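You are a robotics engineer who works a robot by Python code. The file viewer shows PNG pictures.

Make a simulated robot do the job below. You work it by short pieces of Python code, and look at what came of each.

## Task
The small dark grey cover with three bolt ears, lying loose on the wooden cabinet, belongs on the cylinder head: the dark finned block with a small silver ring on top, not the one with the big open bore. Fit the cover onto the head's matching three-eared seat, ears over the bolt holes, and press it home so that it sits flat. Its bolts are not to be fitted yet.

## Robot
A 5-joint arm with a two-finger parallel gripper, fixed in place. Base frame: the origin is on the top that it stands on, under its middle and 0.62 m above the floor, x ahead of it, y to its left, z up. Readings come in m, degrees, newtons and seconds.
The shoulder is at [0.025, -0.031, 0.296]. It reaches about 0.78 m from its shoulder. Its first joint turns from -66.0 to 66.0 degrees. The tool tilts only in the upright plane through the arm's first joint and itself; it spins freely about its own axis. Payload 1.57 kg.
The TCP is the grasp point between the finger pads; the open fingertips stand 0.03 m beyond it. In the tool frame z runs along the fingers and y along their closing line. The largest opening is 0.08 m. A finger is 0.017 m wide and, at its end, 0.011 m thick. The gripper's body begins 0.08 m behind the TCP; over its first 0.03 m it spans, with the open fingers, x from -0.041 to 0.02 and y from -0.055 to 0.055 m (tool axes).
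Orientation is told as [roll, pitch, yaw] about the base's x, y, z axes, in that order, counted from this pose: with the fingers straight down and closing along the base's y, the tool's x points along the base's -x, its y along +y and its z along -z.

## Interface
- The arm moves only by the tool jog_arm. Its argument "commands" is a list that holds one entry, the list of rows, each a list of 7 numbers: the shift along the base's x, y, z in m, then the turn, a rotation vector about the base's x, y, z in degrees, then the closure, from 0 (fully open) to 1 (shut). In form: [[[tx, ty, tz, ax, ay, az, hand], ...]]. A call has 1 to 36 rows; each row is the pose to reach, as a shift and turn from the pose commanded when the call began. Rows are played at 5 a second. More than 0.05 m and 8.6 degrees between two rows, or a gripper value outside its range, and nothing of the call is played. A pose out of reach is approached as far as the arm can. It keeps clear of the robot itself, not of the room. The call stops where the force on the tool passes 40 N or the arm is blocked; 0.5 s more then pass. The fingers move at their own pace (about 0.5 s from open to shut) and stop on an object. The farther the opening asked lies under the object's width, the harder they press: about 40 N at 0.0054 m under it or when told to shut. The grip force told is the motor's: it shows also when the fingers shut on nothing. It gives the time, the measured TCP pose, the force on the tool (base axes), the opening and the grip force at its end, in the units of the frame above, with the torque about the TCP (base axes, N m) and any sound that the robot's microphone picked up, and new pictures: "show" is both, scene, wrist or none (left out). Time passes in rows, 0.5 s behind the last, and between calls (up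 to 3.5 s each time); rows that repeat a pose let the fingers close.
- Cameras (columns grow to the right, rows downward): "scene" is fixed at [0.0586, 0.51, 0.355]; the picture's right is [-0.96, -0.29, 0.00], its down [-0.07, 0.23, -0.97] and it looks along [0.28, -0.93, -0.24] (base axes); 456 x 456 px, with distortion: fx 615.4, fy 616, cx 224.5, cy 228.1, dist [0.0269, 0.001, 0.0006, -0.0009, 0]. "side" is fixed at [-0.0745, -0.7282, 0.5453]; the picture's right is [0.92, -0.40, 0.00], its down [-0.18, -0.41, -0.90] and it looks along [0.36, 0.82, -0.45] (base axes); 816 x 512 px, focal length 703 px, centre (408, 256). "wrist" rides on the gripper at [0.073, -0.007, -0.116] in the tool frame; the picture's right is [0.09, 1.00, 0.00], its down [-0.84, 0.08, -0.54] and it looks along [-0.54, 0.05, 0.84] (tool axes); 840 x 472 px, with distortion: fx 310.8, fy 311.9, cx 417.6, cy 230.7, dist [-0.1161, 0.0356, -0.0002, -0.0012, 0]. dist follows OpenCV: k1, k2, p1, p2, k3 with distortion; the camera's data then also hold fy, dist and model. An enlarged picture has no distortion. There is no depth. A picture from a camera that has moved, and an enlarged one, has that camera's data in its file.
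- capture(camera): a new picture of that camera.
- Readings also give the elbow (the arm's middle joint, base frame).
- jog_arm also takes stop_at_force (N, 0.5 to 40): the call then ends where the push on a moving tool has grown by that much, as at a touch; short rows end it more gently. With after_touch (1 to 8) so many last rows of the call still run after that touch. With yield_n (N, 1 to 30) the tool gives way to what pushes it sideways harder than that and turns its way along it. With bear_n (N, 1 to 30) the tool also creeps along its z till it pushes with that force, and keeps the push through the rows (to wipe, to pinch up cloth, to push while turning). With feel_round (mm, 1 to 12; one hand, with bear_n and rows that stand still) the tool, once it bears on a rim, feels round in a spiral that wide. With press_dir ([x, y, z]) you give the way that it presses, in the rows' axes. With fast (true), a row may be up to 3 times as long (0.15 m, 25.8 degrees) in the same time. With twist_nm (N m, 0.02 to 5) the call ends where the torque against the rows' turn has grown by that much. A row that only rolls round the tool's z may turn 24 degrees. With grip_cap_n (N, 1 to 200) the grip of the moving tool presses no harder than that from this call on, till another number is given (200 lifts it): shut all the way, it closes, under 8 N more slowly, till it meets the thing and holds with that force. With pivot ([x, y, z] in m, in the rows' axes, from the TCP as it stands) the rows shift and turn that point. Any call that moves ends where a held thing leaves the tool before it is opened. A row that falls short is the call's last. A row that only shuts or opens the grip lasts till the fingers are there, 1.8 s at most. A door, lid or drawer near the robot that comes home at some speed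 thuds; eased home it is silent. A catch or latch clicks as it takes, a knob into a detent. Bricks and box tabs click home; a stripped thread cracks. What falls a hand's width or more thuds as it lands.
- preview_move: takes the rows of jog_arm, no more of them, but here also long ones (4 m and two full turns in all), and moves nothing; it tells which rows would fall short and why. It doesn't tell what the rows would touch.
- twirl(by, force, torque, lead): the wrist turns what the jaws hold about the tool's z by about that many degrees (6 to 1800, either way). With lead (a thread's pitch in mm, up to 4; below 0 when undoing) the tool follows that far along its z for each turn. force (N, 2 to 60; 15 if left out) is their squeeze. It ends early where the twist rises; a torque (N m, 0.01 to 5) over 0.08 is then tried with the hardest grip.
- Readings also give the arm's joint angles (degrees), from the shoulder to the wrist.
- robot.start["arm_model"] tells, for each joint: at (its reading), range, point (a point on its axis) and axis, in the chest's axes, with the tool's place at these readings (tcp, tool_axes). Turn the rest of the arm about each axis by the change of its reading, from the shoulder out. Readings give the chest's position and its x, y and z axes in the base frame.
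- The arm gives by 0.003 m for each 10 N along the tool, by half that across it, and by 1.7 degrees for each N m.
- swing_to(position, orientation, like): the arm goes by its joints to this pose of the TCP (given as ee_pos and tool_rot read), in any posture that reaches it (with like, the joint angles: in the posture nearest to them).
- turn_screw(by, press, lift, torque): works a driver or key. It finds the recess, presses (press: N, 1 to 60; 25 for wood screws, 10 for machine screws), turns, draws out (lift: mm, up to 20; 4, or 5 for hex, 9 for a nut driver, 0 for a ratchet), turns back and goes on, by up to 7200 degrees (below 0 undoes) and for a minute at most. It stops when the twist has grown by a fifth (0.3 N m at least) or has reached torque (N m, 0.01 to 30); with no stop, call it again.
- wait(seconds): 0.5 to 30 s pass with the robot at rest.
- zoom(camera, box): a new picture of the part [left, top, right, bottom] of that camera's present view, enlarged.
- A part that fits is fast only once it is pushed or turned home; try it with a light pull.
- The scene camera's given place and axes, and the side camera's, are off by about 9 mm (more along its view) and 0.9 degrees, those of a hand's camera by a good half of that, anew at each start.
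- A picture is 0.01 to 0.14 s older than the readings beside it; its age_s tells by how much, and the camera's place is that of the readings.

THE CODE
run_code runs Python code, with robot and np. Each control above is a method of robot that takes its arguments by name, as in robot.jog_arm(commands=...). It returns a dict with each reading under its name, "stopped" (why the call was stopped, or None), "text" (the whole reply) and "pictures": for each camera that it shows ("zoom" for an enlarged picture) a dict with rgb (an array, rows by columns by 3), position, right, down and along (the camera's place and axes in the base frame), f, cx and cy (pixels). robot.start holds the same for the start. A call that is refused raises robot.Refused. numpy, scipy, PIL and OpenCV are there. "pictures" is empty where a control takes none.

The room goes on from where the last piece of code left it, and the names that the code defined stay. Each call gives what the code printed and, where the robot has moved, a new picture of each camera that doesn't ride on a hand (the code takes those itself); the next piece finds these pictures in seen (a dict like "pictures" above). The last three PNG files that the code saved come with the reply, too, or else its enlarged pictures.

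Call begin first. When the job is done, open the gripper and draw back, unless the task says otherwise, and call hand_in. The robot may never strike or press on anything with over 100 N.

Request:
begin()

```text
The code runs in /workdir/runs/start0.
time: 0.0
ee_pos: [0.2754, -0.3454, 0.338]
tool_rot: [0.0, 0.1, 0.0]
contact_force: [0.0, -0.2, -0.8]
ft_torque: [0.02, 0.0, 0.02]
width: 0.0803
finger_force: 0.0
joint angles: [51.6, 17.1, 0.0, 74.0, 0.0, 88.8, -51.5]
elbow: [0.0868, -0.1089, 0.5355]
chest position: [-0.0007, 0.0008, 0.2966]
chest axes: [[1.0, 0.0, 0.0], [0.0, 1.0, 0.0], [0.0, 0.0, 1.0]]
at 0 s; pictures: scene, side
```

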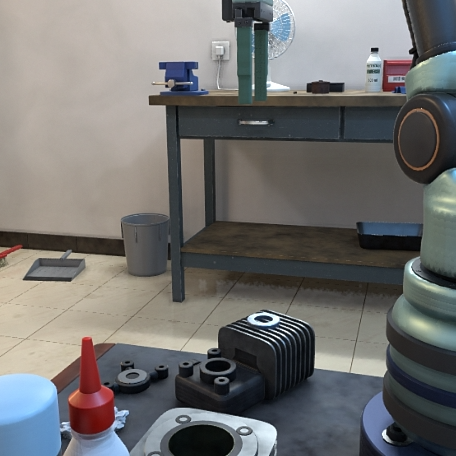

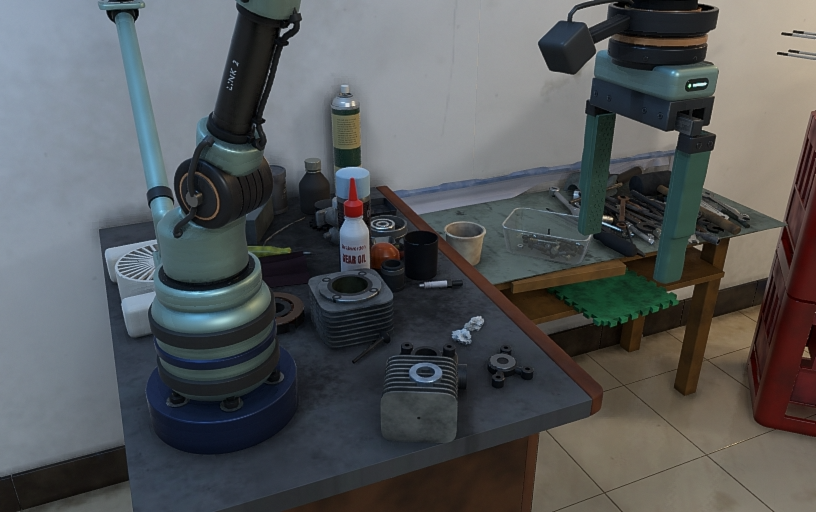

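```python
print(robot.start.keys())
print(robot.start['arm_model'])
from PIL import Image
r=robot.zoom(camera='scene',box=[90,290,330,456]); Image.fromarray(r['pictures']['zoom']['rgb']).save('a.png')
r=robot.zoom(camera='side',box=[360,310,560,460]); Image.fromarray(r['pictures']['zoom']['rgb']).save('b.png')
r=robot.capture(camera='wrist'); Image.fromarray(r['pictures']['wrist']['rgb']).save('c.png')
print({k:v for k,v in r['pictures']['wrist'].items() if k!='rgb'})
print(r['text'])
```

```text
dict_keys(['stopped', 'text', 'time', 'ee_pos', 'tool_rot', 'contact_force', 'ft_torque', 'width', 'finger_force', 'joint angles', 'elbow', 'chest position', 'chest axes', 'pictures', 'arm_model'])
{'at': [51.55, 17.15, 0.0, 74.01, 0.0, 88.81, -51.53], 'range': [[-64.0, 64.0], [-84.0, 118.0], [0.0, 0.0], [2.0, 147.0], [0.0, 0.0], [-107.0, 124.0], [-172.0, 172.0]], 'point': [[0.0, 0.0, -0.106], [0.0249, -0.0313, 0.0], [0.039, -0.0492, 0.0739], [0.0863, -0.1087, 0.2391], [0.1467, -0.1848, 0.261], [0.2746, -0.3458, 0.2569], [0.2746, -0.3458, 0.1969]], 'axis': [[0.0, 0.0, -1.0], [0.7832, 0.6218, 0.0], [0.0, 0.0, 0.0], [0.7832, 0.6218, 0.0], [0.0, 0.0, 0.0], [0.7832, 0.6218, 0.0], [0.0003, -0.0003, -1.0]], 'slides': [False, False, False, False, False, False, False], 'tcp': [0.2746, -0.3459, 0.0419], 'tool_axes': [[-1.0, 0.0003, -0.0003], [0.0003, 1.0, -0.0003], [0.0003, -0.0003, -1.0]]}
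{'position': array([ 0.2015, -0.3527,  0.4527]), 'right': array([-9.230e-02,  9.958e-01, -1.000e-04]), 'down': array([0.8367, 0.0776, 0.5422]), 'along': array([ 0.5398,  0.05  , -0.8402]), 'f': 310.8, 'cx': 417.6, 'cy': 230.7, 'fy': 311.9, 'dist': array([-0.1161,  0.0356, -0.0002, -0.0012,  0.    ]), 'model': 'radial', 'age_s': 0.101}
taken
at 0 s; pictures: a.png, b.png, c.png
```

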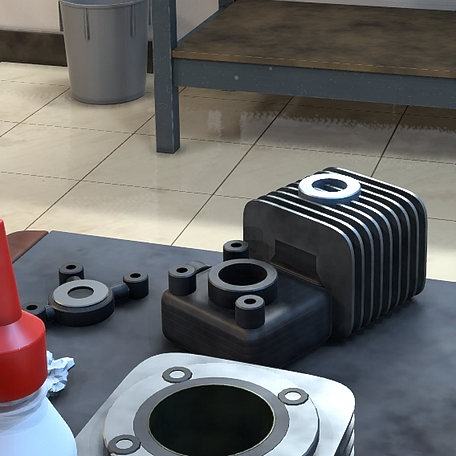

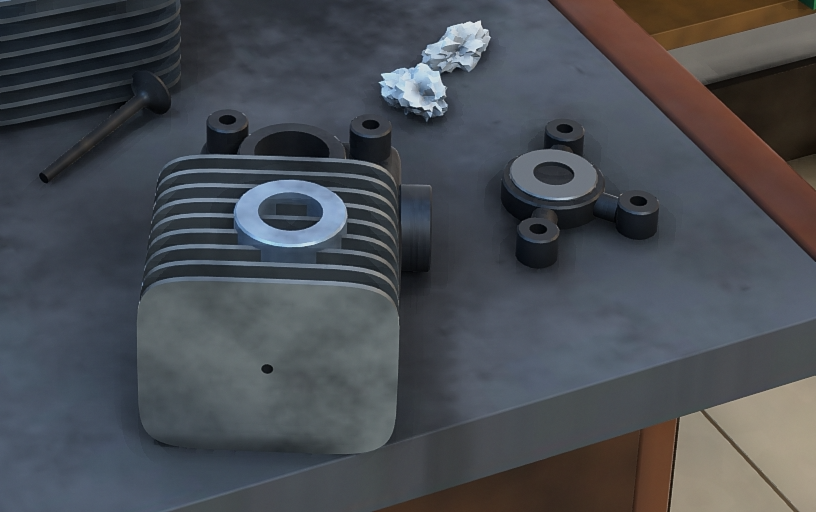

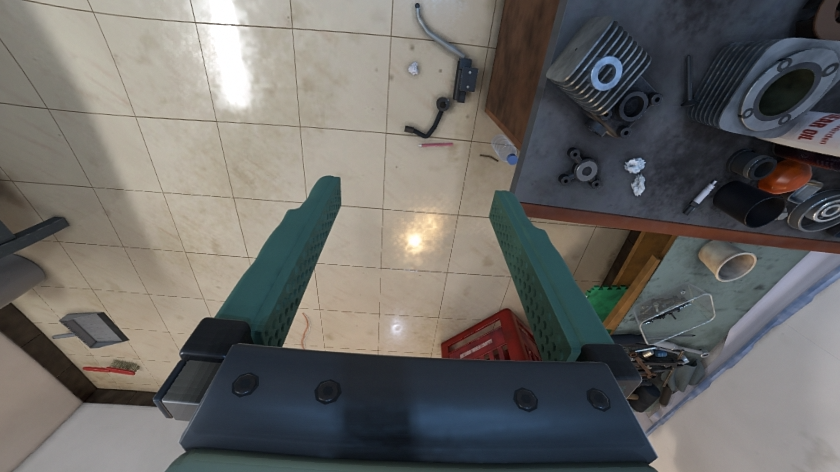

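```python
import cv2
from scipy.spatial.transform import Rotation as Rot
from scipy.optimize import least_squares
np.set_printoptions(precision=4,suppress=True)
def camK(p):
    return np.array([[p['f'],0,p['cx']],[0,p.get('fy',p['f']),p['cy']],[0,0,1.]]), np.array(p.get('dist',np.zeros(5)),float)
def camR(p):
    M=np.array([p['right'],p['down'],p['along']],float)
    u,s,vt=np.linalg.svd(M); return u@vt
def ray(p,uv):
    K,d=camK(p)
    n=cv2.undistortPointsIter(np.array([[uv]],float),K,d,None,None,(3,100,1e-10))[0,0]
    v=camR(p).T@np.array([n[0],n[1],1.]); return np.array(p['position'],float),v/np.linalg.norm(v)
def proj(p,X):
    K,d=camK(p); X=np.atleast_2d(X)
    Xc=(X-np.array(p['position']))@camR(p).T
    return cv2.projectPoints(Xc,np.zeros(3),np.zeros(3),K,d)[0][:,0]
def onz(p,uv,z):
    o,v=ray(p,uv); return o+v*(z-o[2])/v[2]
def tri(obs):
    A=np.zeros((3,3));b=np.zeros(3)
    for p,uv in obs:
        o,v=ray(p,uv);M=np.eye(3)-np.outer(v,v);A+=M;b+=M@o
    X=np.linalg.solve(A,b)
    return X,[np.round(proj(p,X)[0]-uv,1) for p,uv in obs]
w0=r['pictures']['wrist']; sc0=robot.start['pictures']['scene']; sd0=robot.start['pictures']['side']
print('cover',tri([(w0,(587,171)),(sc0,(132,376)),(sd0,(502.5,360))]))
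print('seat',tri([(w0,(634,105)),(sc0,(217.5,365)),(sd0,(425,353))]))
print('ring',tri([(w0,(606,73)),(sc0,(263,318)),(sd0,(425.5,372))]))
```

```text
cover (array([ 0.3462, -0.0773,  0.0167]), [array([ 0.5, -1.8]), array([1.4, 2. ]), array([ 3.3, -2.4])])
seat (array([ 0.2395, -0.0674,  0.0501]), [array([ 0.9, -2.2]), array([2. , 2.4]), array([ 4. , -2.3])])
ring (array([ 0.2071, -0.1383,  0.0792]), [array([-0.1, -3.3]), array([1.6, 2.8]), array([ 4.2, -3.8])])
at 0 s; pictures: none, as the robot has not moved
```

```python
last=robot.start
hand=0.0
def Rof(rot): return Rot.from_euler('xyz',rot,degrees=True)
def show(r):
    print(r['text'])
def go(pos=None,rot=None,d=None,h=None,step=0.03,astep=7,hold=2,showp='none',**kw):
    global last,hand
    p0=np.array(last['ee_pos']); R0=Rof(last['tool_rot'])
    dp=np.zeros(3) if pos is None else np.array(pos,float)-p0
    if d is not None: dp=np.array(d,float)
    rv=np.zeros(3) if rot is None else (Rof(rot)*R0.inv()).as_rotvec(degrees=True)
    if h is not None: hand=h
    n=int(max(1,np.ceil(np.linalg.norm(dp)/step),np.ceil(np.linalg.norm(rv)/astep)))
    rows=[[*(dp*(i+1)/n),*(rv*(i+1)/n),hand] for i in range(n)]
    rows+= [rows[-1]]*hold
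    rows=[[float(x) for x in r_] for r_ in rows]
    if showp!='none': kw['show']=showp
    last=robot.jog_arm(commands=[rows],**kw)
    print({k:last[k] for k in ['stopped','ee_pos','tool_rot','contact_force','ft_torque','width','finger_force']})
    return last
def save(p,name):
    Image.fromarray(p['rgb']).save(name)
def cap(cam='wrist',name=None):
    p=robot.capture(camera=cam)['pictures'][cam]
    if name: save(p,name)
    return p
def zoom(cam,box,name=None):
    p=robot.zoom(camera=cam,box=[int(b) for b in box])['pictures']['zoom']
    if name: save(p,name)
    return p
go([0.35,-0.09,0.30],[0,0,0])
go([0.35,-0.08,0.16],[0,0,0])
w1=cap('wrist','c.png')
```

```text
{'stopped': None, 'ee_pos': [0.3483, -0.0889, 0.3], 'tool_rot': [0.0, 0.1, -0.1], 'contact_force': [-0.8, 0.3, 0.4], 'ft_torque': [0.01, 0.04, 0.01], 'width': 0.0803, 'finger_force': 0.1}
{'stopped': None, 'ee_pos': [0.3509, -0.081, 0.1582], 'tool_rot': [0.0, 0.2, 0.0], 'contact_force': [0.1, -0.9, 1.1], 'ft_torque': [0.0, -0.04, 0.01], 'width': 0.0803, 'finger_force': 0.1}
at 4 s; pictures: scene, side, c.png
```

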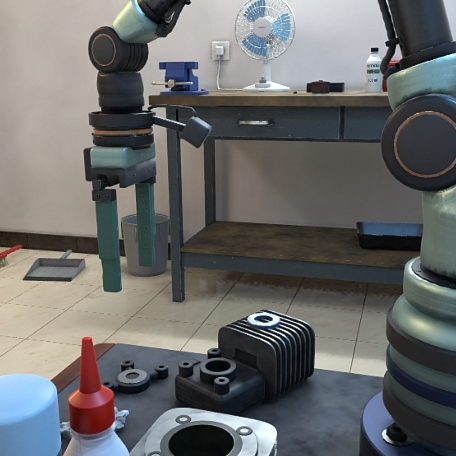

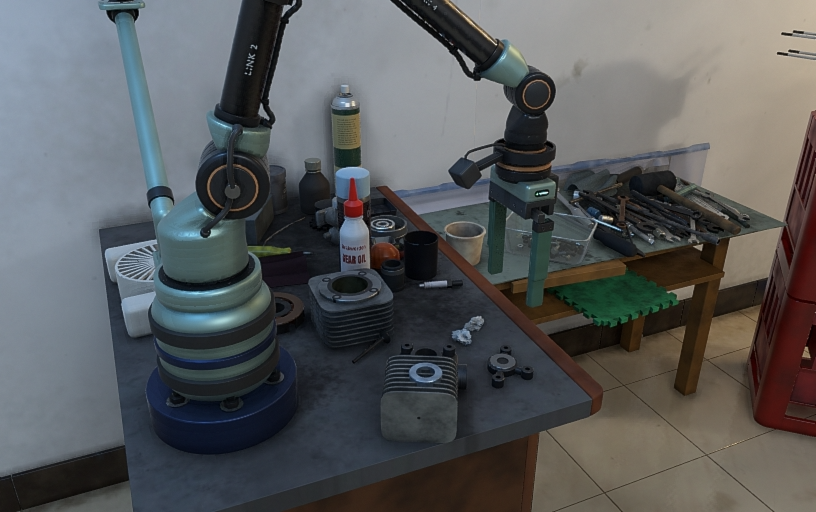

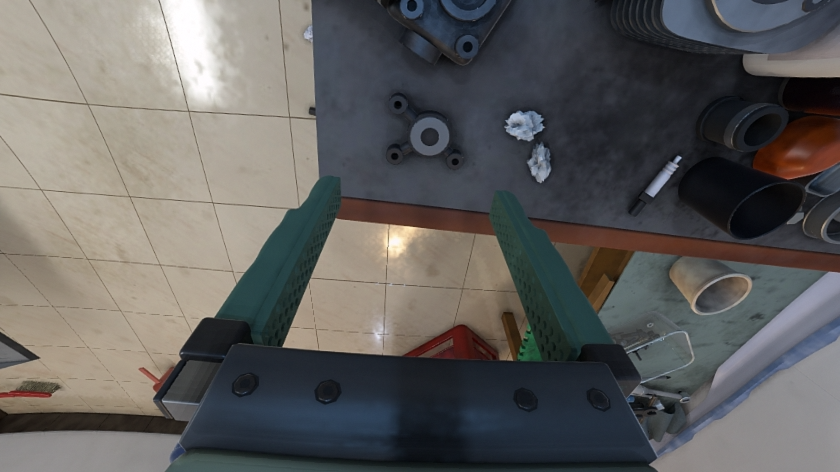

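```python
def zat(X,half,name=None,cam='wrist',ref=None):
    p=cap(cam)
    u,v=proj(p,X)[0]
    H,W=p['rgb'].shape[:2]
    hx=half; hy=half*H/W if False else half
    l=max(0,min(W-2*hx,u-hx)); t=max(0,min(H-2*hy,v-hy))
    z=zoom(cam,[l,t,l+2*hx,t+2*hy],name)
    z['tcp']=np.array(last['ee_pos']); z['rot']=np.array(last['tool_rot'])
    return z
C=np.array([0.346,-0.077,0.015]); S=np.array([0.2395,-0.0674,0.05])
zc1=zat(C,60,'a.png')
print({k:v for k,v in zc1.items() if k!='rgb'},zc1['rgb'].shape)
go([0.28,-0.07,0.15],[0,0,0])
w2=cap('wrist','c.png')
zs1=zat(S,80,'b.png')
print({k:v for k,v in zs1.items() if k!='rgb'},zs1['rgb'].shape)
```

```text
{'position': array([ 0.2792, -0.0881,  0.2741]), 'right': array([-0.0929,  0.9957,  0.0004]), 'down': array([0.8366, 0.0779, 0.5424]), 'along': array([ 0.54  ,  0.0507, -0.8402]), 'f': 1176.2, 'cx': 398.0, 'cy': 631.9, 'age_s': 0.083, 'tcp': array([ 0.3509, -0.081 ,  0.1582]), 'rot': array([0. , 0.2, 0. ])} (475, 840, 3)
{'stopped': None, 'ee_pos': [0.2793, -0.071, 0.1509], 'tool_rot': [-0.1, -0.2, -0.2], 'contact_force': [-0.3, -0.5, -0.6], 'ft_torque': [0.05, -0.02, 0.02], 'width': 0.0803, 'finger_force': 0.1}
{'position': array([ 0.2058, -0.0777,  0.2665]), 'right': array([-0.0901,  0.9959, -0.0009]), 'down': array([0.8333, 0.0758, 0.5477]), 'along': array([ 0.5456,  0.0486, -0.8367]), 'f': 851.4, 'cx': 388.4, 'cy': 632.5, 'age_s': 0.085, 'tcp': array([ 0.2793, -0.071 ,  0.1509]), 'rot': array([-0.1, -0.2, -0.2])} (475, 840, 3)
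at 5 s; pictures: scene, side, a.png, c.png, b.png
```

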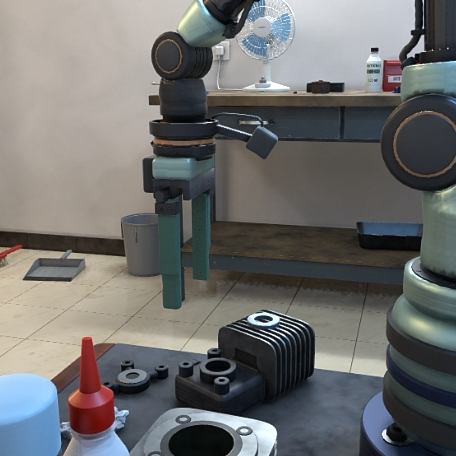

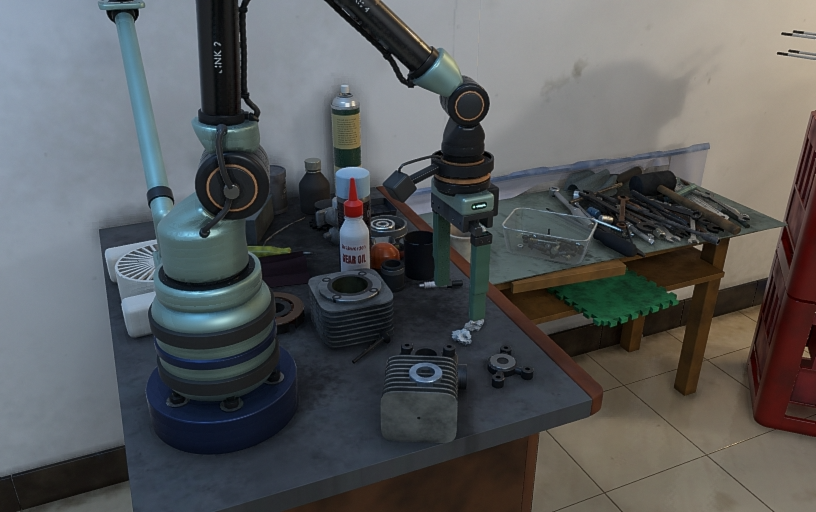

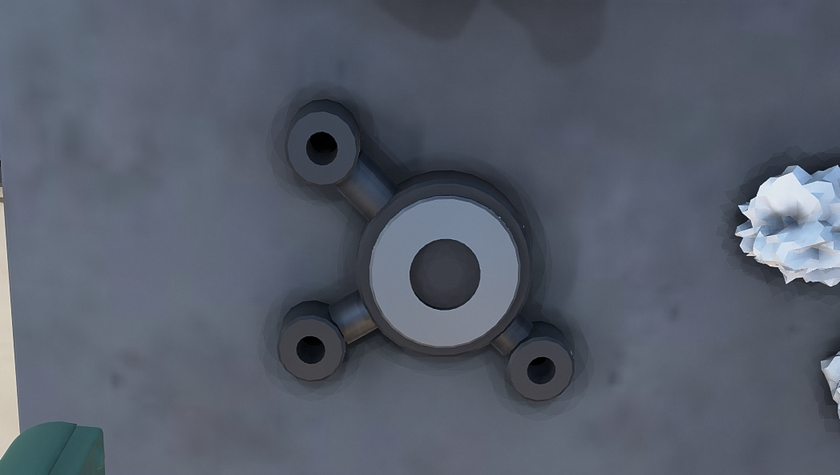

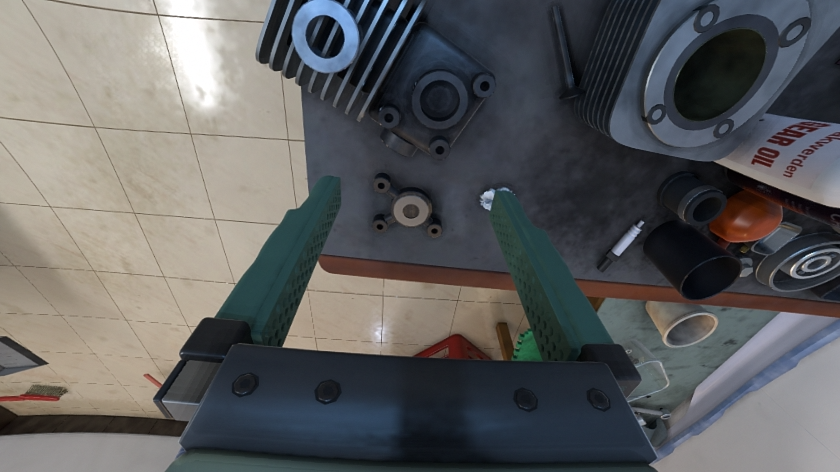

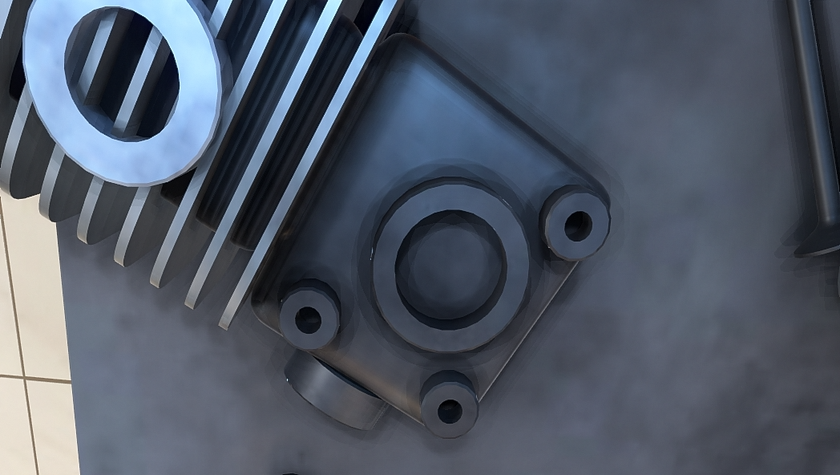

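```python
zsc_c=zoom('scene',[96,340,176,420],'a.png')
zsc_s=zoom('scene',[170,330,250,410],'b.png')
zsd_c=zoom('side',[460,330,556,400],'c.png')
```

```text
at 5 s; pictures: a.png, b.png, c.png
```

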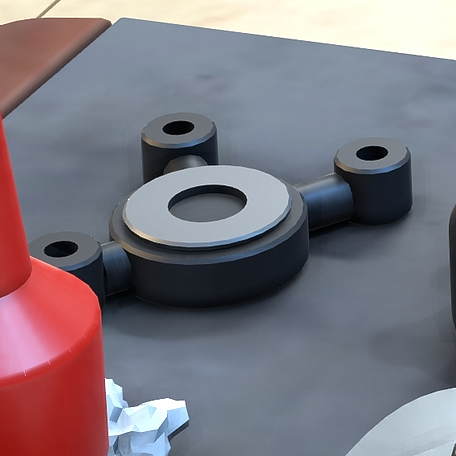

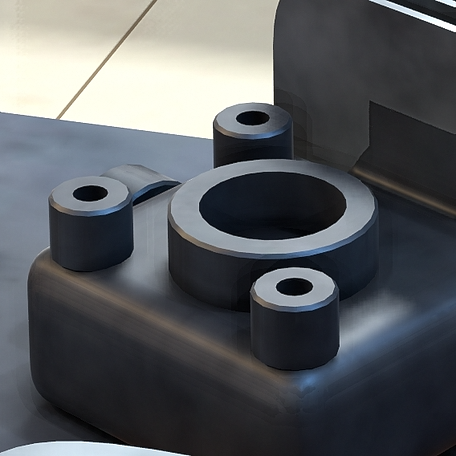

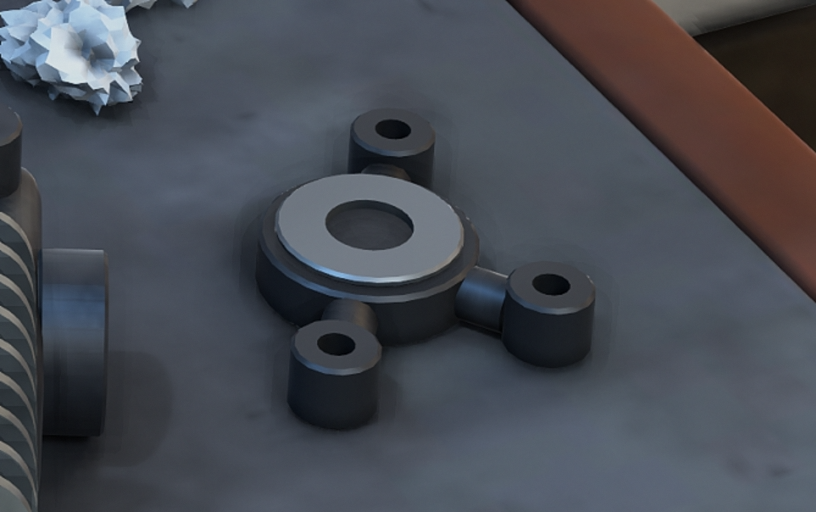

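```python
print('oil tip',tri([(sc0,(88,337)),(sd0,(353,178))]))
views=[]
def view(tag):
    zc=zat(C,55); zs=zat(S,75)
    views.append((zc,zs))
    im=np.vstack([zc['rgb'],zs['rgb']]); Image.fromarray(im).save(tag+'.png')
view('v0')
go([0.29,-0.11,0.15],[0,0,-50]); view('v1')
go([0.30,-0.04,0.15],[0,0,50]); view('v2')
```

```text
oil tip (array([0.2398, 0.1943, 0.1933]), [array([5. , 5.4]), array([ 1.9, -2.5])])
{'stopped': None, 'ee_pos': [0.291, -0.1082, 0.1509], 'tool_rot': [0.0, 0.0, -49.7], 'contact_force': [1.6, 0.4, -0.4], 'ft_torque': [0.01, 0.02, -0.01], 'width': 0.0803, 'finger_force': 0.0}
{'stopped': None, 'ee_pos': [0.2992, -0.0413, 0.1502], 'tool_rot': [0.0, -0.1, 49.9], 'contact_force': [0.3, -0.3, 0.3], 'ft_torque': [0.03, 0.0, 0.01], 'width': 0.0803, 'finger_force': 0.0}
at 11 s; pictures: scene, side, v0.png, v1.png, v2.png
```

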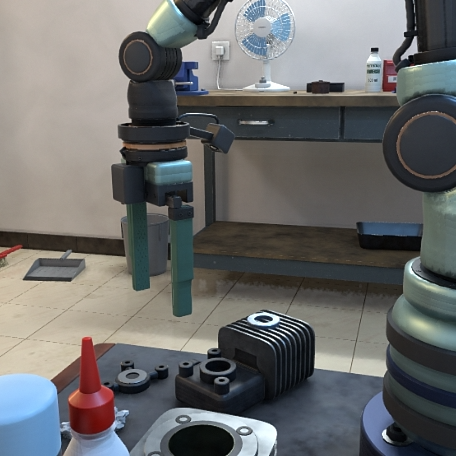

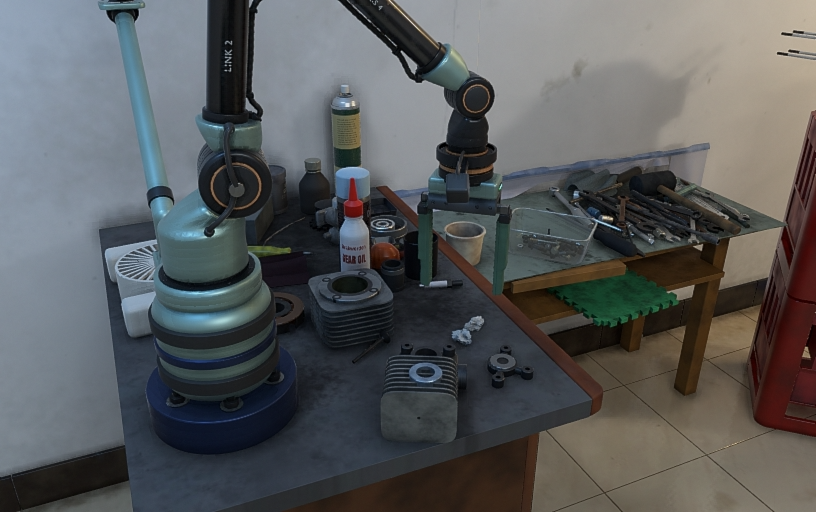

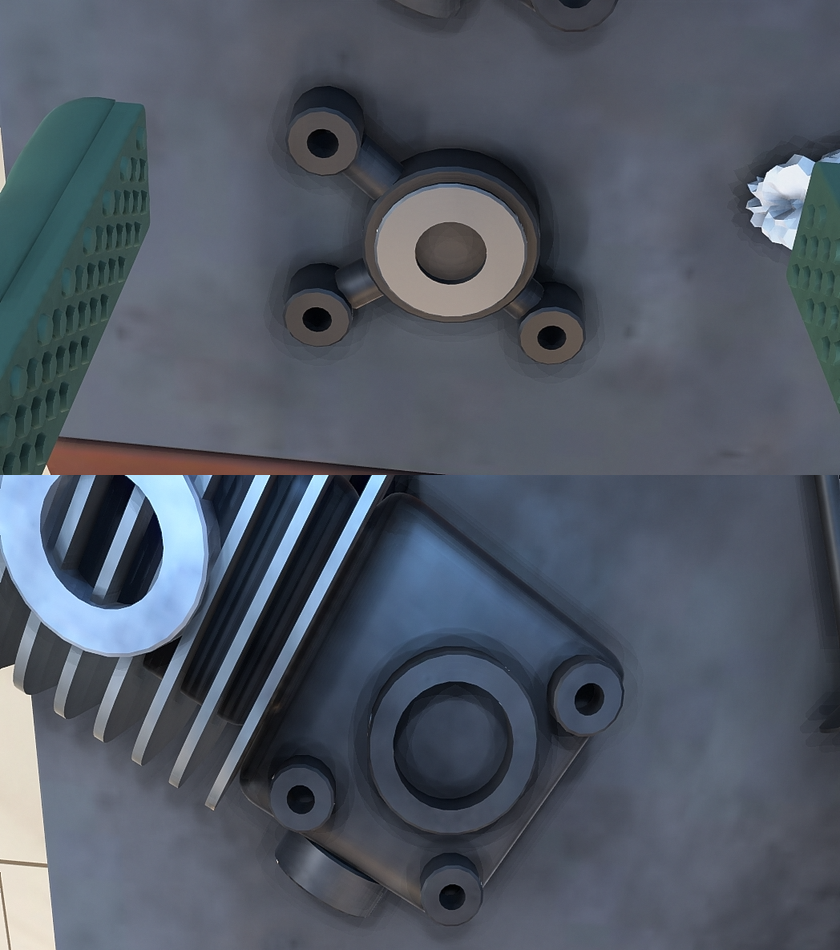

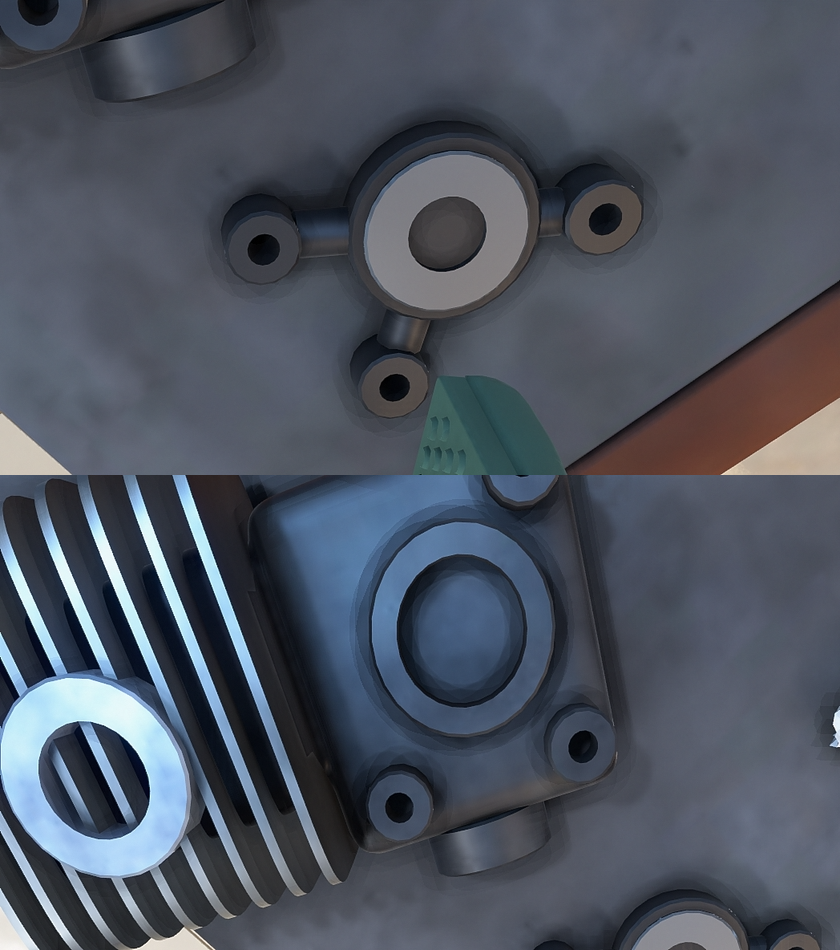

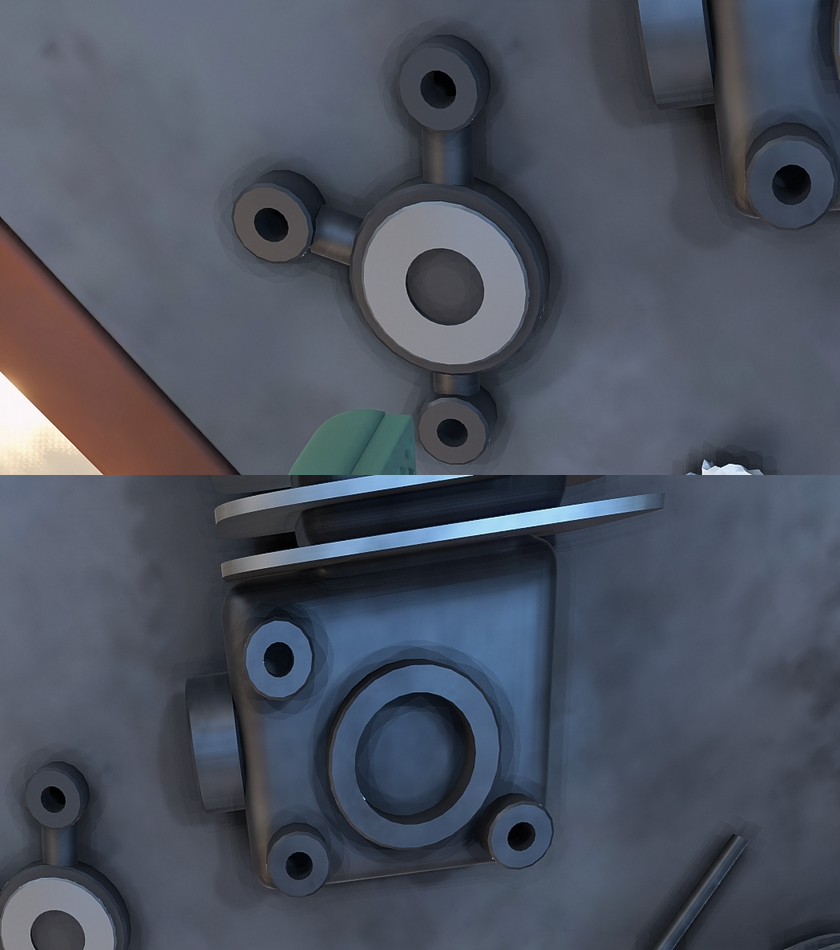

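```python
from scipy.ndimage import map_coordinates, gaussian_filter
def edge_ell(p,c,r0,r1,sign=1,n=72,ax=(1,1)):
    g=gaussian_filter(p['rgb'].astype(float).mean(2),0.8)
    c=np.array(c,float)
    for it in range(3):
        th=np.linspace(0,2*np.pi,n,endpoint=False); rs=np.arange(r0,r1,0.25)
        X=c[0]+np.outer(np.cos(th)*ax[0],rs); Y=c[1]+np.outer(np.sin(th)*ax[1],rs)
        v=map_coordinates(g,[Y,X],order=1,mode='nearest'); dv=np.gradient(v,axis=1)*sign
        k=dv.argmax(1); pts=np.c_[X[np.arange(n),k],Y[np.arange(n),k]]
        keep=np.ones(n,bool)
        for j in range(4):
            e=cv2.fitEllipse(pts[keep].astype(np.float32))
            a=np.radians(e[2]); Rm=np.array([[np.cos(a),np.sin(a)],[-np.sin(a),np.cos(a)]])
            q=(pts-e[0])@Rm.T/(np.array(e[1])/2); res=(np.linalg.norm(q,axis=1)-1)*np.mean(e[1])/2
            keep=np.abs(res)<max(0.6,2*np.median(np.abs(res)))
        c=np.array(e[0])
    return c,e,pts[keep],np.std(res[keep])
obs0=[(zc1,dict(A=(321,148),B=(310,349),C=(540,370),O=(445,274))),
(views[0][0],dict(A=(322,143),B=(317,319),C=(551,337),O=(451,253))),
(views[1][0],dict(A=(263,249),B=(394,387),C=(604,219),O=(447,234))),
(views[2][0],dict(A=(438,89),B=(271,224),C=(451,432),O=(444,286))),
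(zs1,dict(a=(308,320),b=(449,411),c=(578,226),o=(451,270))),
(views[0][1],dict(a=(301,324),b=(451,422),c=(588,224),o=(453,271))),
(views[1][1],dict(a=(399,332),b=(583,271),o=(461,155))),
(views[2][1],dict(a=(278,184),b=(298,390),c=(521,361),o=(416,285)))]
obs=[]
for p,d in obs0:
    for k,uv in d.items():
        if k=='O': c,e,pts,s=edge_ell(p,uv,28,48)
        elif k=='o': c,e,pts,s=edge_ell(p,uv,48,72,ax=(1,1.12))
        else: c,e,pts,s=edge_ell(p,uv,9,22)
        print(k,uv,c,np.round(e[1],1),len(pts),round(s,2))
        obs.append((p,k,c,pts))
```

```text
A (321, 148) [321.3521 148.1651] [31.2 33.4] 71 0.16
B (310, 349) [310.282  349.4977] [27.5 29. ] 72 0.14
C (540, 370) [540.7675 370.0908] [26.7 28.8] 72 0.18
O (445, 274) [444.5089 274.0295] [70.2 72.1] 72 0.18
A (322, 143) [322.2683 143.0492] [28.6 32. ] 72 0.16
B (317, 319) [316.6552 319.0401] [24.5 29.2] 72 0.17
C (551, 337) [551.3228 337.3527] [24.1 28.6] 72 0.18
O (451, 253) [450.3531 252.7347] [62.6 71.7] 69 0.17
A (263, 249) [263.3232 249.2283] [30.5 32.8] 72 0.16
B (394, 387) [394.2721 387.2756] [26.5 31. ] 72 0.16
C (604, 219) [604.9852 218.8456] [28.8 35.6] 71 0.17
O (447, 234) [446.8059 233.7119] [70.9 82. ] 72 0.17
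A (438, 89) [437.7445  89.2146] [34.1 39.4] 69 0.19
B (271, 224) [270.735  224.4952] [30.6 37.4] 71 0.17
C (451, 432) [451.9041 432.5112] [27.4 31.6] 72 0.16
O (444, 286) [444.422  286.3401] [73.  82.4] 72 0.17
a (308, 320) [307.6997 319.9342] [25.6 27.3] 72 0.13
b (449, 411) [449.5461 411.3179] [23.8 24.6] 72 0.18
c (578, 226) [578.0205 225.8619] [26.7 31.2] 72 0.2
o (451, 270) [450.4596 269.5246] [112.  121.2] 72 0.2
a (301, 324) [300.2936 324.1123] [27.6 29.3] 72 0.16
b (451, 422) [451.7409 421.711 ] [25.4 26.7] 72 0.17
c (588, 224) [588.951 223.852] [28.4 33.5] 71 0.2
o (453, 271) [452.6373 270.4347] [119.5 129.4] 71 0.2
a (399, 332) [398.9472 332.4398] [28.2 30.4] 70 0.18
b (583, 271) [582.7416 271.37  ] [28.9 32.7] 72 0.16
o (461, 155) [461.4409 155.3162] [130.3 153.4] 72 0.21
a (278, 184) [278.368  184.2278] [30.2 35.3] 72 0.12
b (298, 390) [298.7599 390.4891] [26.9 28.1] 72 0.17
c (521, 361) [521.0757 361.1209] [25.8 30.7] 72 0.17
o (416, 285) [414.8694 282.9578] [118.1 135. ] 70 0.24
at 11 s; pictures: none, as the robot has not moved
```

```python
names=['A','B','C','O','a','b','c','o']
def poskey(p): return tuple(np.round(p['tcp'],4))
def corr(p,cc,dv=None):
    R=camR(p); pos=np.array(p['position'],float)+R.T@cc[3:6]
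    R2=Rot.from_rotvec(cc[:3]).as_matrix()@R
    if dv is not None:
        pos=pos+dv[3:]; R2=R2@Rot.from_rotvec(dv[:3]).as_matrix()
    q=dict(p); q['position']=pos; q['right'],q['down'],q['along']=R2
    return q
def backp(q,pts,z):
    pts=np.atleast_2d(pts)
    v=np.c_[(pts[:,0]-q['cx'])/q['f'],(pts[:,1]-q['cy'])/q.get('fy',q['f']),np.ones(len(pts))]@np.array([q['right'],q['down'],q['along']])
    o=q['position']; return o+v*((z-o[2])/v[:,2])[:,None]
def solve(obs,names,init,sp=0.0003,sa=0.1,verbose=True):
    keys=sorted(set(poskey(p) for p,_,_,_ in obs))
    n=len(names)
    def res(x):
        cc=x[:6]; F=x[6:6+4*n].reshape(n,4); V=x[6+4*n:].reshape(-1,6); out=[]
        for p,k,c,pts in obs:
            q=corr(p,cc,V[keys.index(poskey(p))]); f=F[names.index(k)]
            P=backp(q,pts[::4],f[2]); out.append((np.linalg.norm(P[:,:2]-f[:2],axis=1)-f[3])/0.0001)
        out.append(cc[:3]/np.radians(0.5)); out.append(cc[3:]/0.004)
        out.append((V[:,:3]/np.radians(sa)).ravel()); out.append((V[:,3:]/sp).ravel())
        return np.concatenate(out)
    x0=np.r_[np.zeros(6),np.ravel(init),np.zeros(6*len(keys))]
    s=least_squares(res,x0,x_scale=1e-3)
    cov=np.linalg.inv(s.jac.T@s.jac); sd=np.sqrt(np.diag(cov))
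    F=s.x[6:6+4*n].reshape(n,4)
    if verbose:
        print('rms',np.sqrt(np.mean(s.fun**2)),'cc',np.degrees(s.x[:3]),s.x[3:6]*1000,'sd',np.degrees(sd[:3]),sd[3:6]*1000)
        for i,k in enumerate(names): print(k,F[i]*1000,sd[6+4*i:10+4*i]*1000)
        V=s.x[6+4*n:].reshape(-1,6); print(np.c_[np.degrees(V[:,:3]),V[:,3:]*1000])
    return s.x[:6],dict(zip(names,F))
init=[]
for k in names:
    X,_=tri([(p,c) for p,kk,c,_ in obs if kk==k]); init.append([*X,{'O':.008,'o':.014}.get(k,.003)])
cc,F=solve(obs,names,init)
for grp,o in (('ABC','O'),('abc','o')):
    for k in grp:
        d=F[k][:2]-F[o][:2]; print(k,np.linalg.norm(d)*1000,np.degrees(np.arctan2(d[1],d[0])))
```

```text
rms 0.45667412628565207 cc [-0.3736 -0.3082  0.1073] [-0.5278 -0.2147 -0.5584] sd [0.109  0.2146 0.3065] [0.3826 2.1928 3.377 ]
A [325.9212 -98.9302   9.7039   3.3214] [0.7398 0.642  4.5516 0.0322]
B [369.899  -98.7878   9.6626   3.313 ] [1.1131 0.8382 4.6133 0.0332]
C [369.6253 -44.8229   9.8449   3.3089] [1.1171 0.8287 4.6093 0.033 ]
O [349.7909 -69.8605   9.7103   7.9381] [0.9181 0.6931 4.579  0.0736]
a [257.5935 -93.0265  42.5001   3.302 ] [0.4439 0.4627 4.3501 0.0307]
b [277.5963 -53.9776  42.5214   3.2927] [0.4458 0.4537 4.3606 0.0307]
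c [229.6667 -29.3426  42.2251   3.3065] [0.5753 0.6132 4.3748 0.0321]
o [242.7679 -58.5285  42.391   13.8805] [0.4647 0.4625 4.3553 0.1205]
[[ 0.0058  0.0619 -0.0974 -0.2492  0.1956  0.2752]
 [ 0.0421  0.0099  0.0638  0.3356 -0.2947 -0.5795]
 [-0.0385  0.0535  0.0059  0.4435  0.0632 -0.0633]
 [-0.0474 -0.18    0.0174 -0.5299  0.0359  0.3676]]
A 37.61394538125224 -129.39014109712306
B 35.229593207326204 -55.195815242251946
C 31.941919510687423 51.61439592237755
a 37.54872391608017 -66.74432711458783
b 35.124437648376286 7.444546463317905
c 31.99158969624292 114.17481889998226
at 11 s; pictures: none, as the robot has not moved
```

```python
def ortho(q,ctr,z,half=0.06,res=0.0002):
    n=int(2*half/res); g=(np.arange(n)-n/2)*res
    X,Y=np.meshgrid(ctr[0]+g,ctr[1]-g)
    P=np.c_[X.ravel(),Y.ravel(),np.full(n*n,z)]
    Xc=(P-q['position'])@np.array([q['right'],q['down'],q['along']]).T
    u=(q['f']*Xc[:,0]/Xc[:,2]+q['cx']).reshape(n,n).astype(np.float32); v=(q.get('fy',q['f'])*Xc[:,1]/Xc[:,2]+q['cy']).reshape(n,n).astype(np.float32)
    return cv2.remap(q['rgb'],u,v,cv2.INTER_LINEAR)
qs=[corr(p,cc) for p in (zc1,views[0][0],views[1][0],views[2][0])]
# draw predicted circles for ear/hub bottoms
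def circ(c,r,z,n=60):
    t=np.linspace(0,2*np.pi,n); return np.c_[c[0]+r*np.cos(t),c[1]+r*np.sin(t),np.full(n,z)]
def draw(q,circs,scale=1,gain=1.6):
    im=np.clip(cv2.resize(q['rgb'],None,fx=scale,fy=scale,interpolation=cv2.INTER_CUBIC).astype(float)*gain,0,255).astype(np.uint8)
    for P,col in circs:
        uv=(proj(q,P)+0.5)*scale-0.5
        for u in uv: cv2.circle(im,(int(round(u[0])),int(round(u[1]))),1,col,-1)
    return im
zt=F['O'][2]
cs=[]
for k in 'ABC':
    cs+=[(circ(F[k],0.008,zt-0.001,30),(255,0,0)),(circ(F[k],0.008,zt-0.011,30),(0,255,0))]
cs+=[(circ(F['O'],0.0195,zt-0.003),(255,0,0)),(circ(F['O'],0.0195,zt-0.011),(0,255,0))]
Image.fromarray(draw(qs[1],cs,2)[100:800,450:1300]).save('a.png')
# table texture
for z in np.arange(-0.014,0.011,0.002):
    ims=[ortho(q,F['O'],z,0.07,0.0004).astype(float) for q in qs]
    n=ims[0].shape[0]; g=(np.arange(n)-n/2)*0.0004; X,Y=np.meshgrid(F['O'][0]+g,F['O'][1]-g)
    m0=np.ones((n,n),bool)
    for k,rr in (('A',.02),('B',.02),('C',.02),('O',.033)): m0&=np.hypot(X-F[k][0],Y-F[k][1])>rr
    m0&=(X>0.31)&(X<0.395)&(Y>-0.125)&(Y<-0.025)
    hp=[]
    for im in ims:
        gI=im.mean(2); ok=(im.min(2)>30)&(im[...,1]<im[...,2])&(gI<125)
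        ok=cv2.erode(ok.astype(np.uint8),np.ones((15,15)))>0
        hp.append((gaussian_filter(gI,1.5)-gaussian_filter(gI,5),ok&m0))
    out=[]
    for i,j in ((0,1),(0,2),(0,3),(2,3)):
        m=hp[i][1]&hp[j][1]; out.append(np.corrcoef(hp[i][0][m],hp[j][0][m])[0,1])
    print(round(z,3),np.round(out,2))
qq=[corr(p,cc) for p in (zs1,views[1][1],views[2][1])]
Image.fromarray(np.hstack([ortho(q,F['o'],0.072,0.07,0.0003) for q in qq])).save('b.png')
```

```text
-0.014 [0.54 0.43 0.72 0.31]
-0.012 [0.62 0.48 0.73 0.34]
-0.01 [0.67 0.47 0.69 0.34]
-0.008 [0.71 0.43 0.65 0.31]
-0.006 [0.67 0.4  0.58 0.31]
-0.004 [0.63 0.35 0.51 0.31]
-0.002 [0.52 0.3  0.45 0.3 ]
0.0 [0.35 0.25 0.39 0.28]
0.002 [0.22 0.2  0.32 0.24]
0.004 [0.11 0.15 0.26 0.2 ]
0.006 [0.02 0.09 0.2  0.15]
0.008 [-0.01  0.05  0.15  0.11]
0.01 [-0.02  0.02  0.1   0.08]
at 11 s; pictures: a.png, b.png
```

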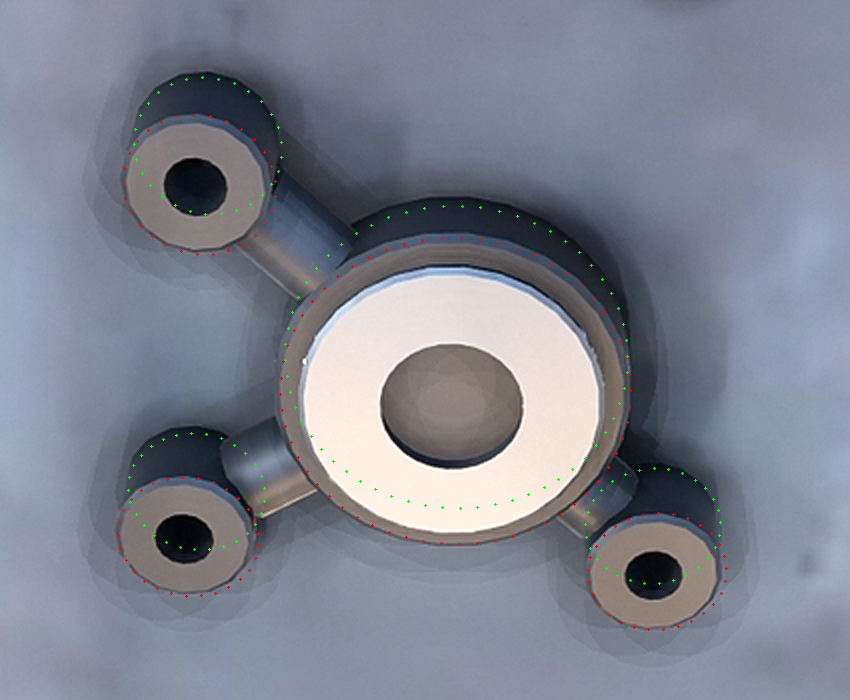

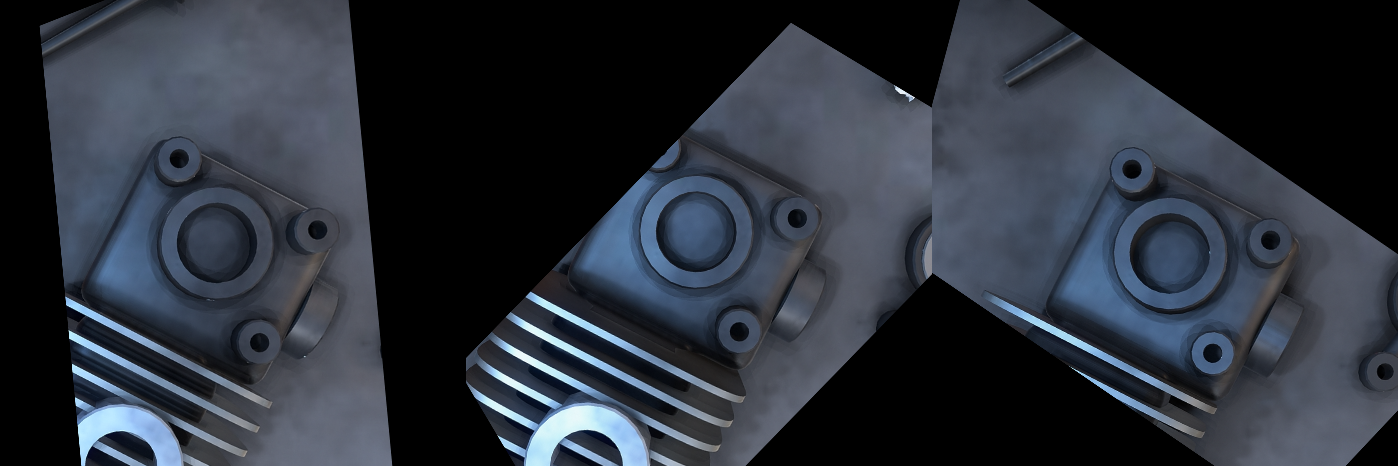

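```python
go([0.35,-0.07,0.15],[0,0,-20])
go([0.35,-0.07,0.12],[0,0,-66],h=0.5)
tc=np.array(last['ee_pos'])
u,v=proj(sc0,tc)[0]
zf=zoom('scene',[u-55,v-65,u+55,v+45],'a.png')
go([0.35,-0.075,0.09],[0,0,-91.8],h=0.0)
zc4=zat(F['O'][:3],80,'b.png')
w=cap('wrist','c.png')
```

```text
{'stopped': None, 'ee_pos': [0.3501, -0.0701, 0.1492], 'tool_rot': [0.0, 0.0, -19.9], 'contact_force': [-0.2, -0.6, 0.5], 'ft_torque': [-0.05, -0.01, 0.02], 'width': 0.0803, 'finger_force': 0.1}
{'stopped': None, 'ee_pos': [0.3506, -0.0707, 0.1201], 'tool_rot': [-0.1, 0.0, -66.0], 'contact_force': [0.7, 0.2, -0.1], 'ft_torque': [0.02, -0.01, 0.0], 'width': 0.0399, 'finger_force': 0.0}
{'stopped': None, 'ee_pos': [0.3502, -0.0758, 0.0902], 'tool_rot': [0.1, 0.0, -91.8], 'contact_force': [-0.5, -1.3, 0.5], 'ft_torque': [-0.03, 0.0, -0.02], 'width': 0.0799, 'finger_force': 0.0}
at 16 s; pictures: scene, side, a.png, b.png, c.png
```

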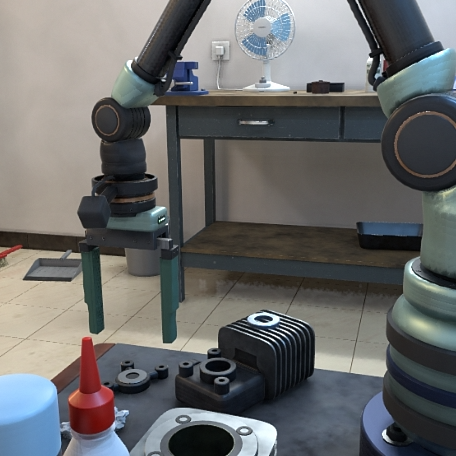

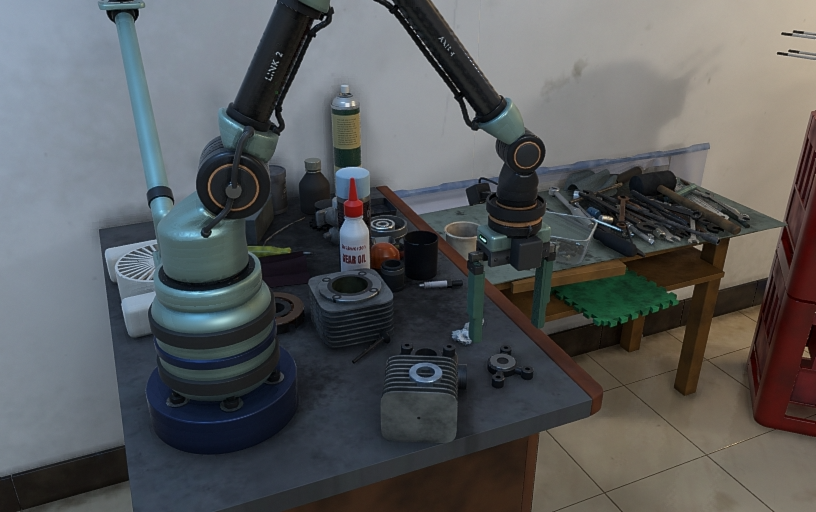

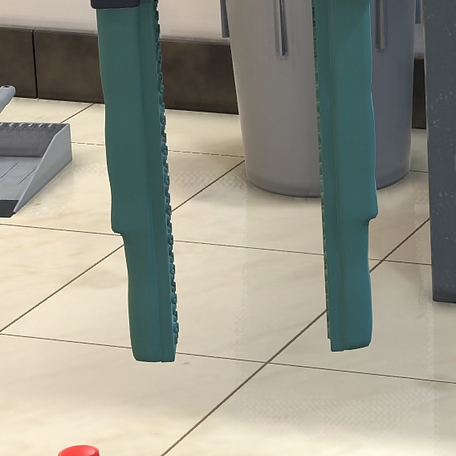

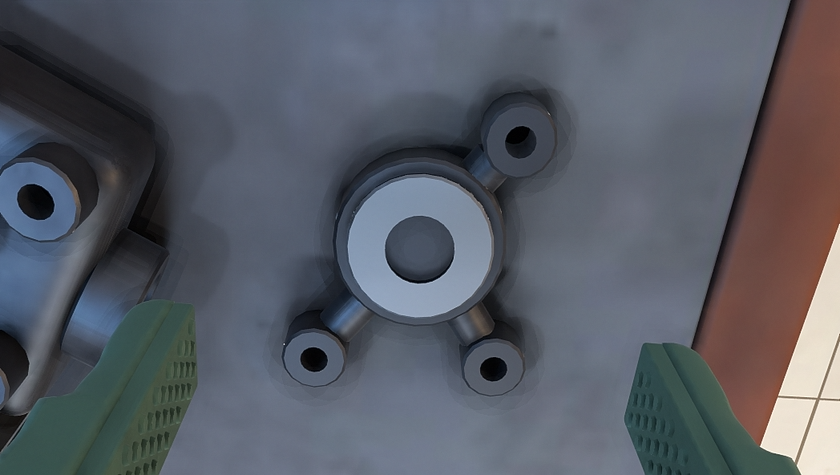

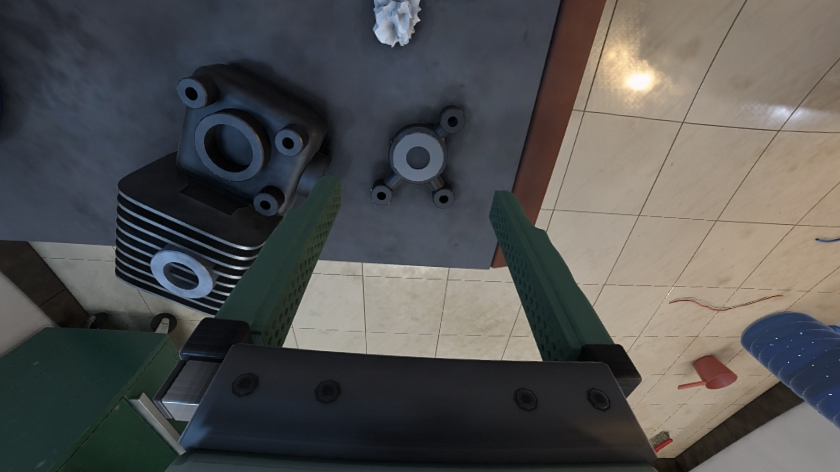

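```python
def addobs(p,keys,Fd,ccx,lst):
    q=corr(p,ccx); g=gaussian_filter(p['rgb'].astype(float).mean(2),0.8)
    for k in keys:
        f=Fd[k]; uv=proj(q,circ(f,f[3],f[2],40)); c0=uv[:-1].mean(0)
        H,W=g.shape
        if uv.min()<8 or uv[:,0].max()>W-8 or uv[:,1].max()>H-8: print('skip',k); continue
        rx=np.ptp(uv[:,0])/2; ry=np.ptp(uv[:,1])/2
        lo,hi=(0.55,1.5) if f[3]<0.005 else (0.78,1.22)
        c,e,pts,s=edge_ell(p,c0,rx*lo,rx*hi,ax=(1,ry/rx))
        print(k,c0,c,np.round(e[1],1),len(pts),round(s,2)); lst.append((p,k,c,pts))
zs4=zat(F['o'][:3],85,'b.png')
addobs(zc4,'ABCO',F,cc,obs); addobs(zs4,'abc',F,cc,obs)
cc,F=solve(obs,names,[F[k] for k in names])
go([F['O'][0],F['O'][1],0.065],[0,0,-91.8],h=1.0,hold=5)
go(d=[0,0,-0.028],step=0.001,hold=0,stop_at_force=2.5)
print(last['text'])
```

```text
A [312.9388 361.0986] [313.5116 359.1622] [24.2 27.3] 72 0.19
B [491.9786 370.5496] [493.0507 368.7919] [23.9 27. ] 72 0.15
C [518.2999 144.8191] [520.3181 141.9094] [30.5 32.9] 71 0.2
O [418.0953 251.8516] [419.2299 249.1371] [67.5 69.9] 71 0.18
a [537.8048 403.9645] [538.9564 401.0239] [22.9 31.3] 72 0.17
b [597.1933 242.461 ] [598.5016 238.7836] [28.5 35.8] 71 0.18
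c [318.0615  96.0499] [317.5398  92.0883] [30.1 45.5] 71 0.22
rms 0.46448604413438405 cc [-0.2669 -0.4441  0.2867] [-0.7466 -0.2984 -0.7632] sd [0.0829 0.1417 0.2082] [0.3494 2.1821 3.361 ]
A [326.2209 -98.6394  10.2818   3.3155] [0.3307 0.3183 4.1071 0.0172]
B [370.1637 -98.3284  10.2963   3.3058] [0.4327 0.3998 4.1153 0.0174]
C [369.7913 -44.3788  10.2742   3.3087] [0.4368 0.4323 4.116  0.0175]
O [350.0025 -69.4973  10.2179   7.9309] [0.3641 0.354  4.1092 0.0344]
a [257.9543 -93.0496  42.3601   3.3047] [0.3247 0.3536 4.0662 0.0167]
b [277.8418 -53.8501  42.3852   3.3016] [0.314  0.3259 4.0611 0.0165]
c [229.7112 -29.4362  42.3144   3.3104] [0.4553 0.4724 4.0585 0.0174]
o [242.9619 -58.5569  42.2912  13.9011] [0.3728 0.3998 4.064  0.057 ]
[[ 0.0414  0.0804 -0.1012 -0.3472  0.2623  0.2532]
 [ 0.01    0.0048  0.0765  0.4766 -0.1856 -0.5085]
 [-0.0258  0.0578 -0.0031  0.5587 -0.0378  0.0038]
 [ 0.0156 -0.007  -0.0226 -0.1342 -0.1127 -0.1835]
 [-0.0852 -0.1754  0.0312 -0.5539  0.0737  0.435 ]]
{'stopped': None, 'ee_pos': [0.3494, -0.068, 0.065], 'tool_rot': [0.1, 0.0, -91.9], 'contact_force': [-0.6, 0.2, 0.0], 'ft_torque': [0.0, -0.05, -0.02], 'width': 0.0, 'finger_force': 30.7}
{'stopped': "stopped in row 27: the force on the tool changed by as much as was asked; the commanded pose now lies on the row's line, as far along as the tool got", 'ee_pos': [0.3508, -0.0681, 0.0401], 'tool_rot': [0.1, 0.0, -91.9], 'contact_force': [0.2, 0.3, 1.1], 'ft_torque': [0.0, -0.01, -0.01], 'width': 0.0, 'finger_force': 30.7}
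time: 23.4
ee_pos: [0.3508, -0.0681, 0.0401]
tool_rot: [0.1, 0.0, -91.9]
contact_force: [0.2, 0.3, 1.1]
ft_torque: [0.0, -0.01, -0.01]
width: 0.0
finger_force: 30.7
joint angles: [11.0, 29.7, 0.0, 121.1, 0.0, 29.3, 80.9]
elbow: [0.1869, -0.0365, 0.5074]
joints allow a turn about the tool's z of: [90.0, -250.0]
chest position: [-0.0007, 0.0008, 0.2966]
chest axes: [[1.0, 0.0, 0.0], [0.0, 1.0, 0.0], [0.0, 0.0, 1.0]]
stopped in row 27: the force on the tool changed by as much as was asked; the commanded pose now lies on the row's line, as far along as the tool got
at 23 s; pictures: scene, side, b.png
```

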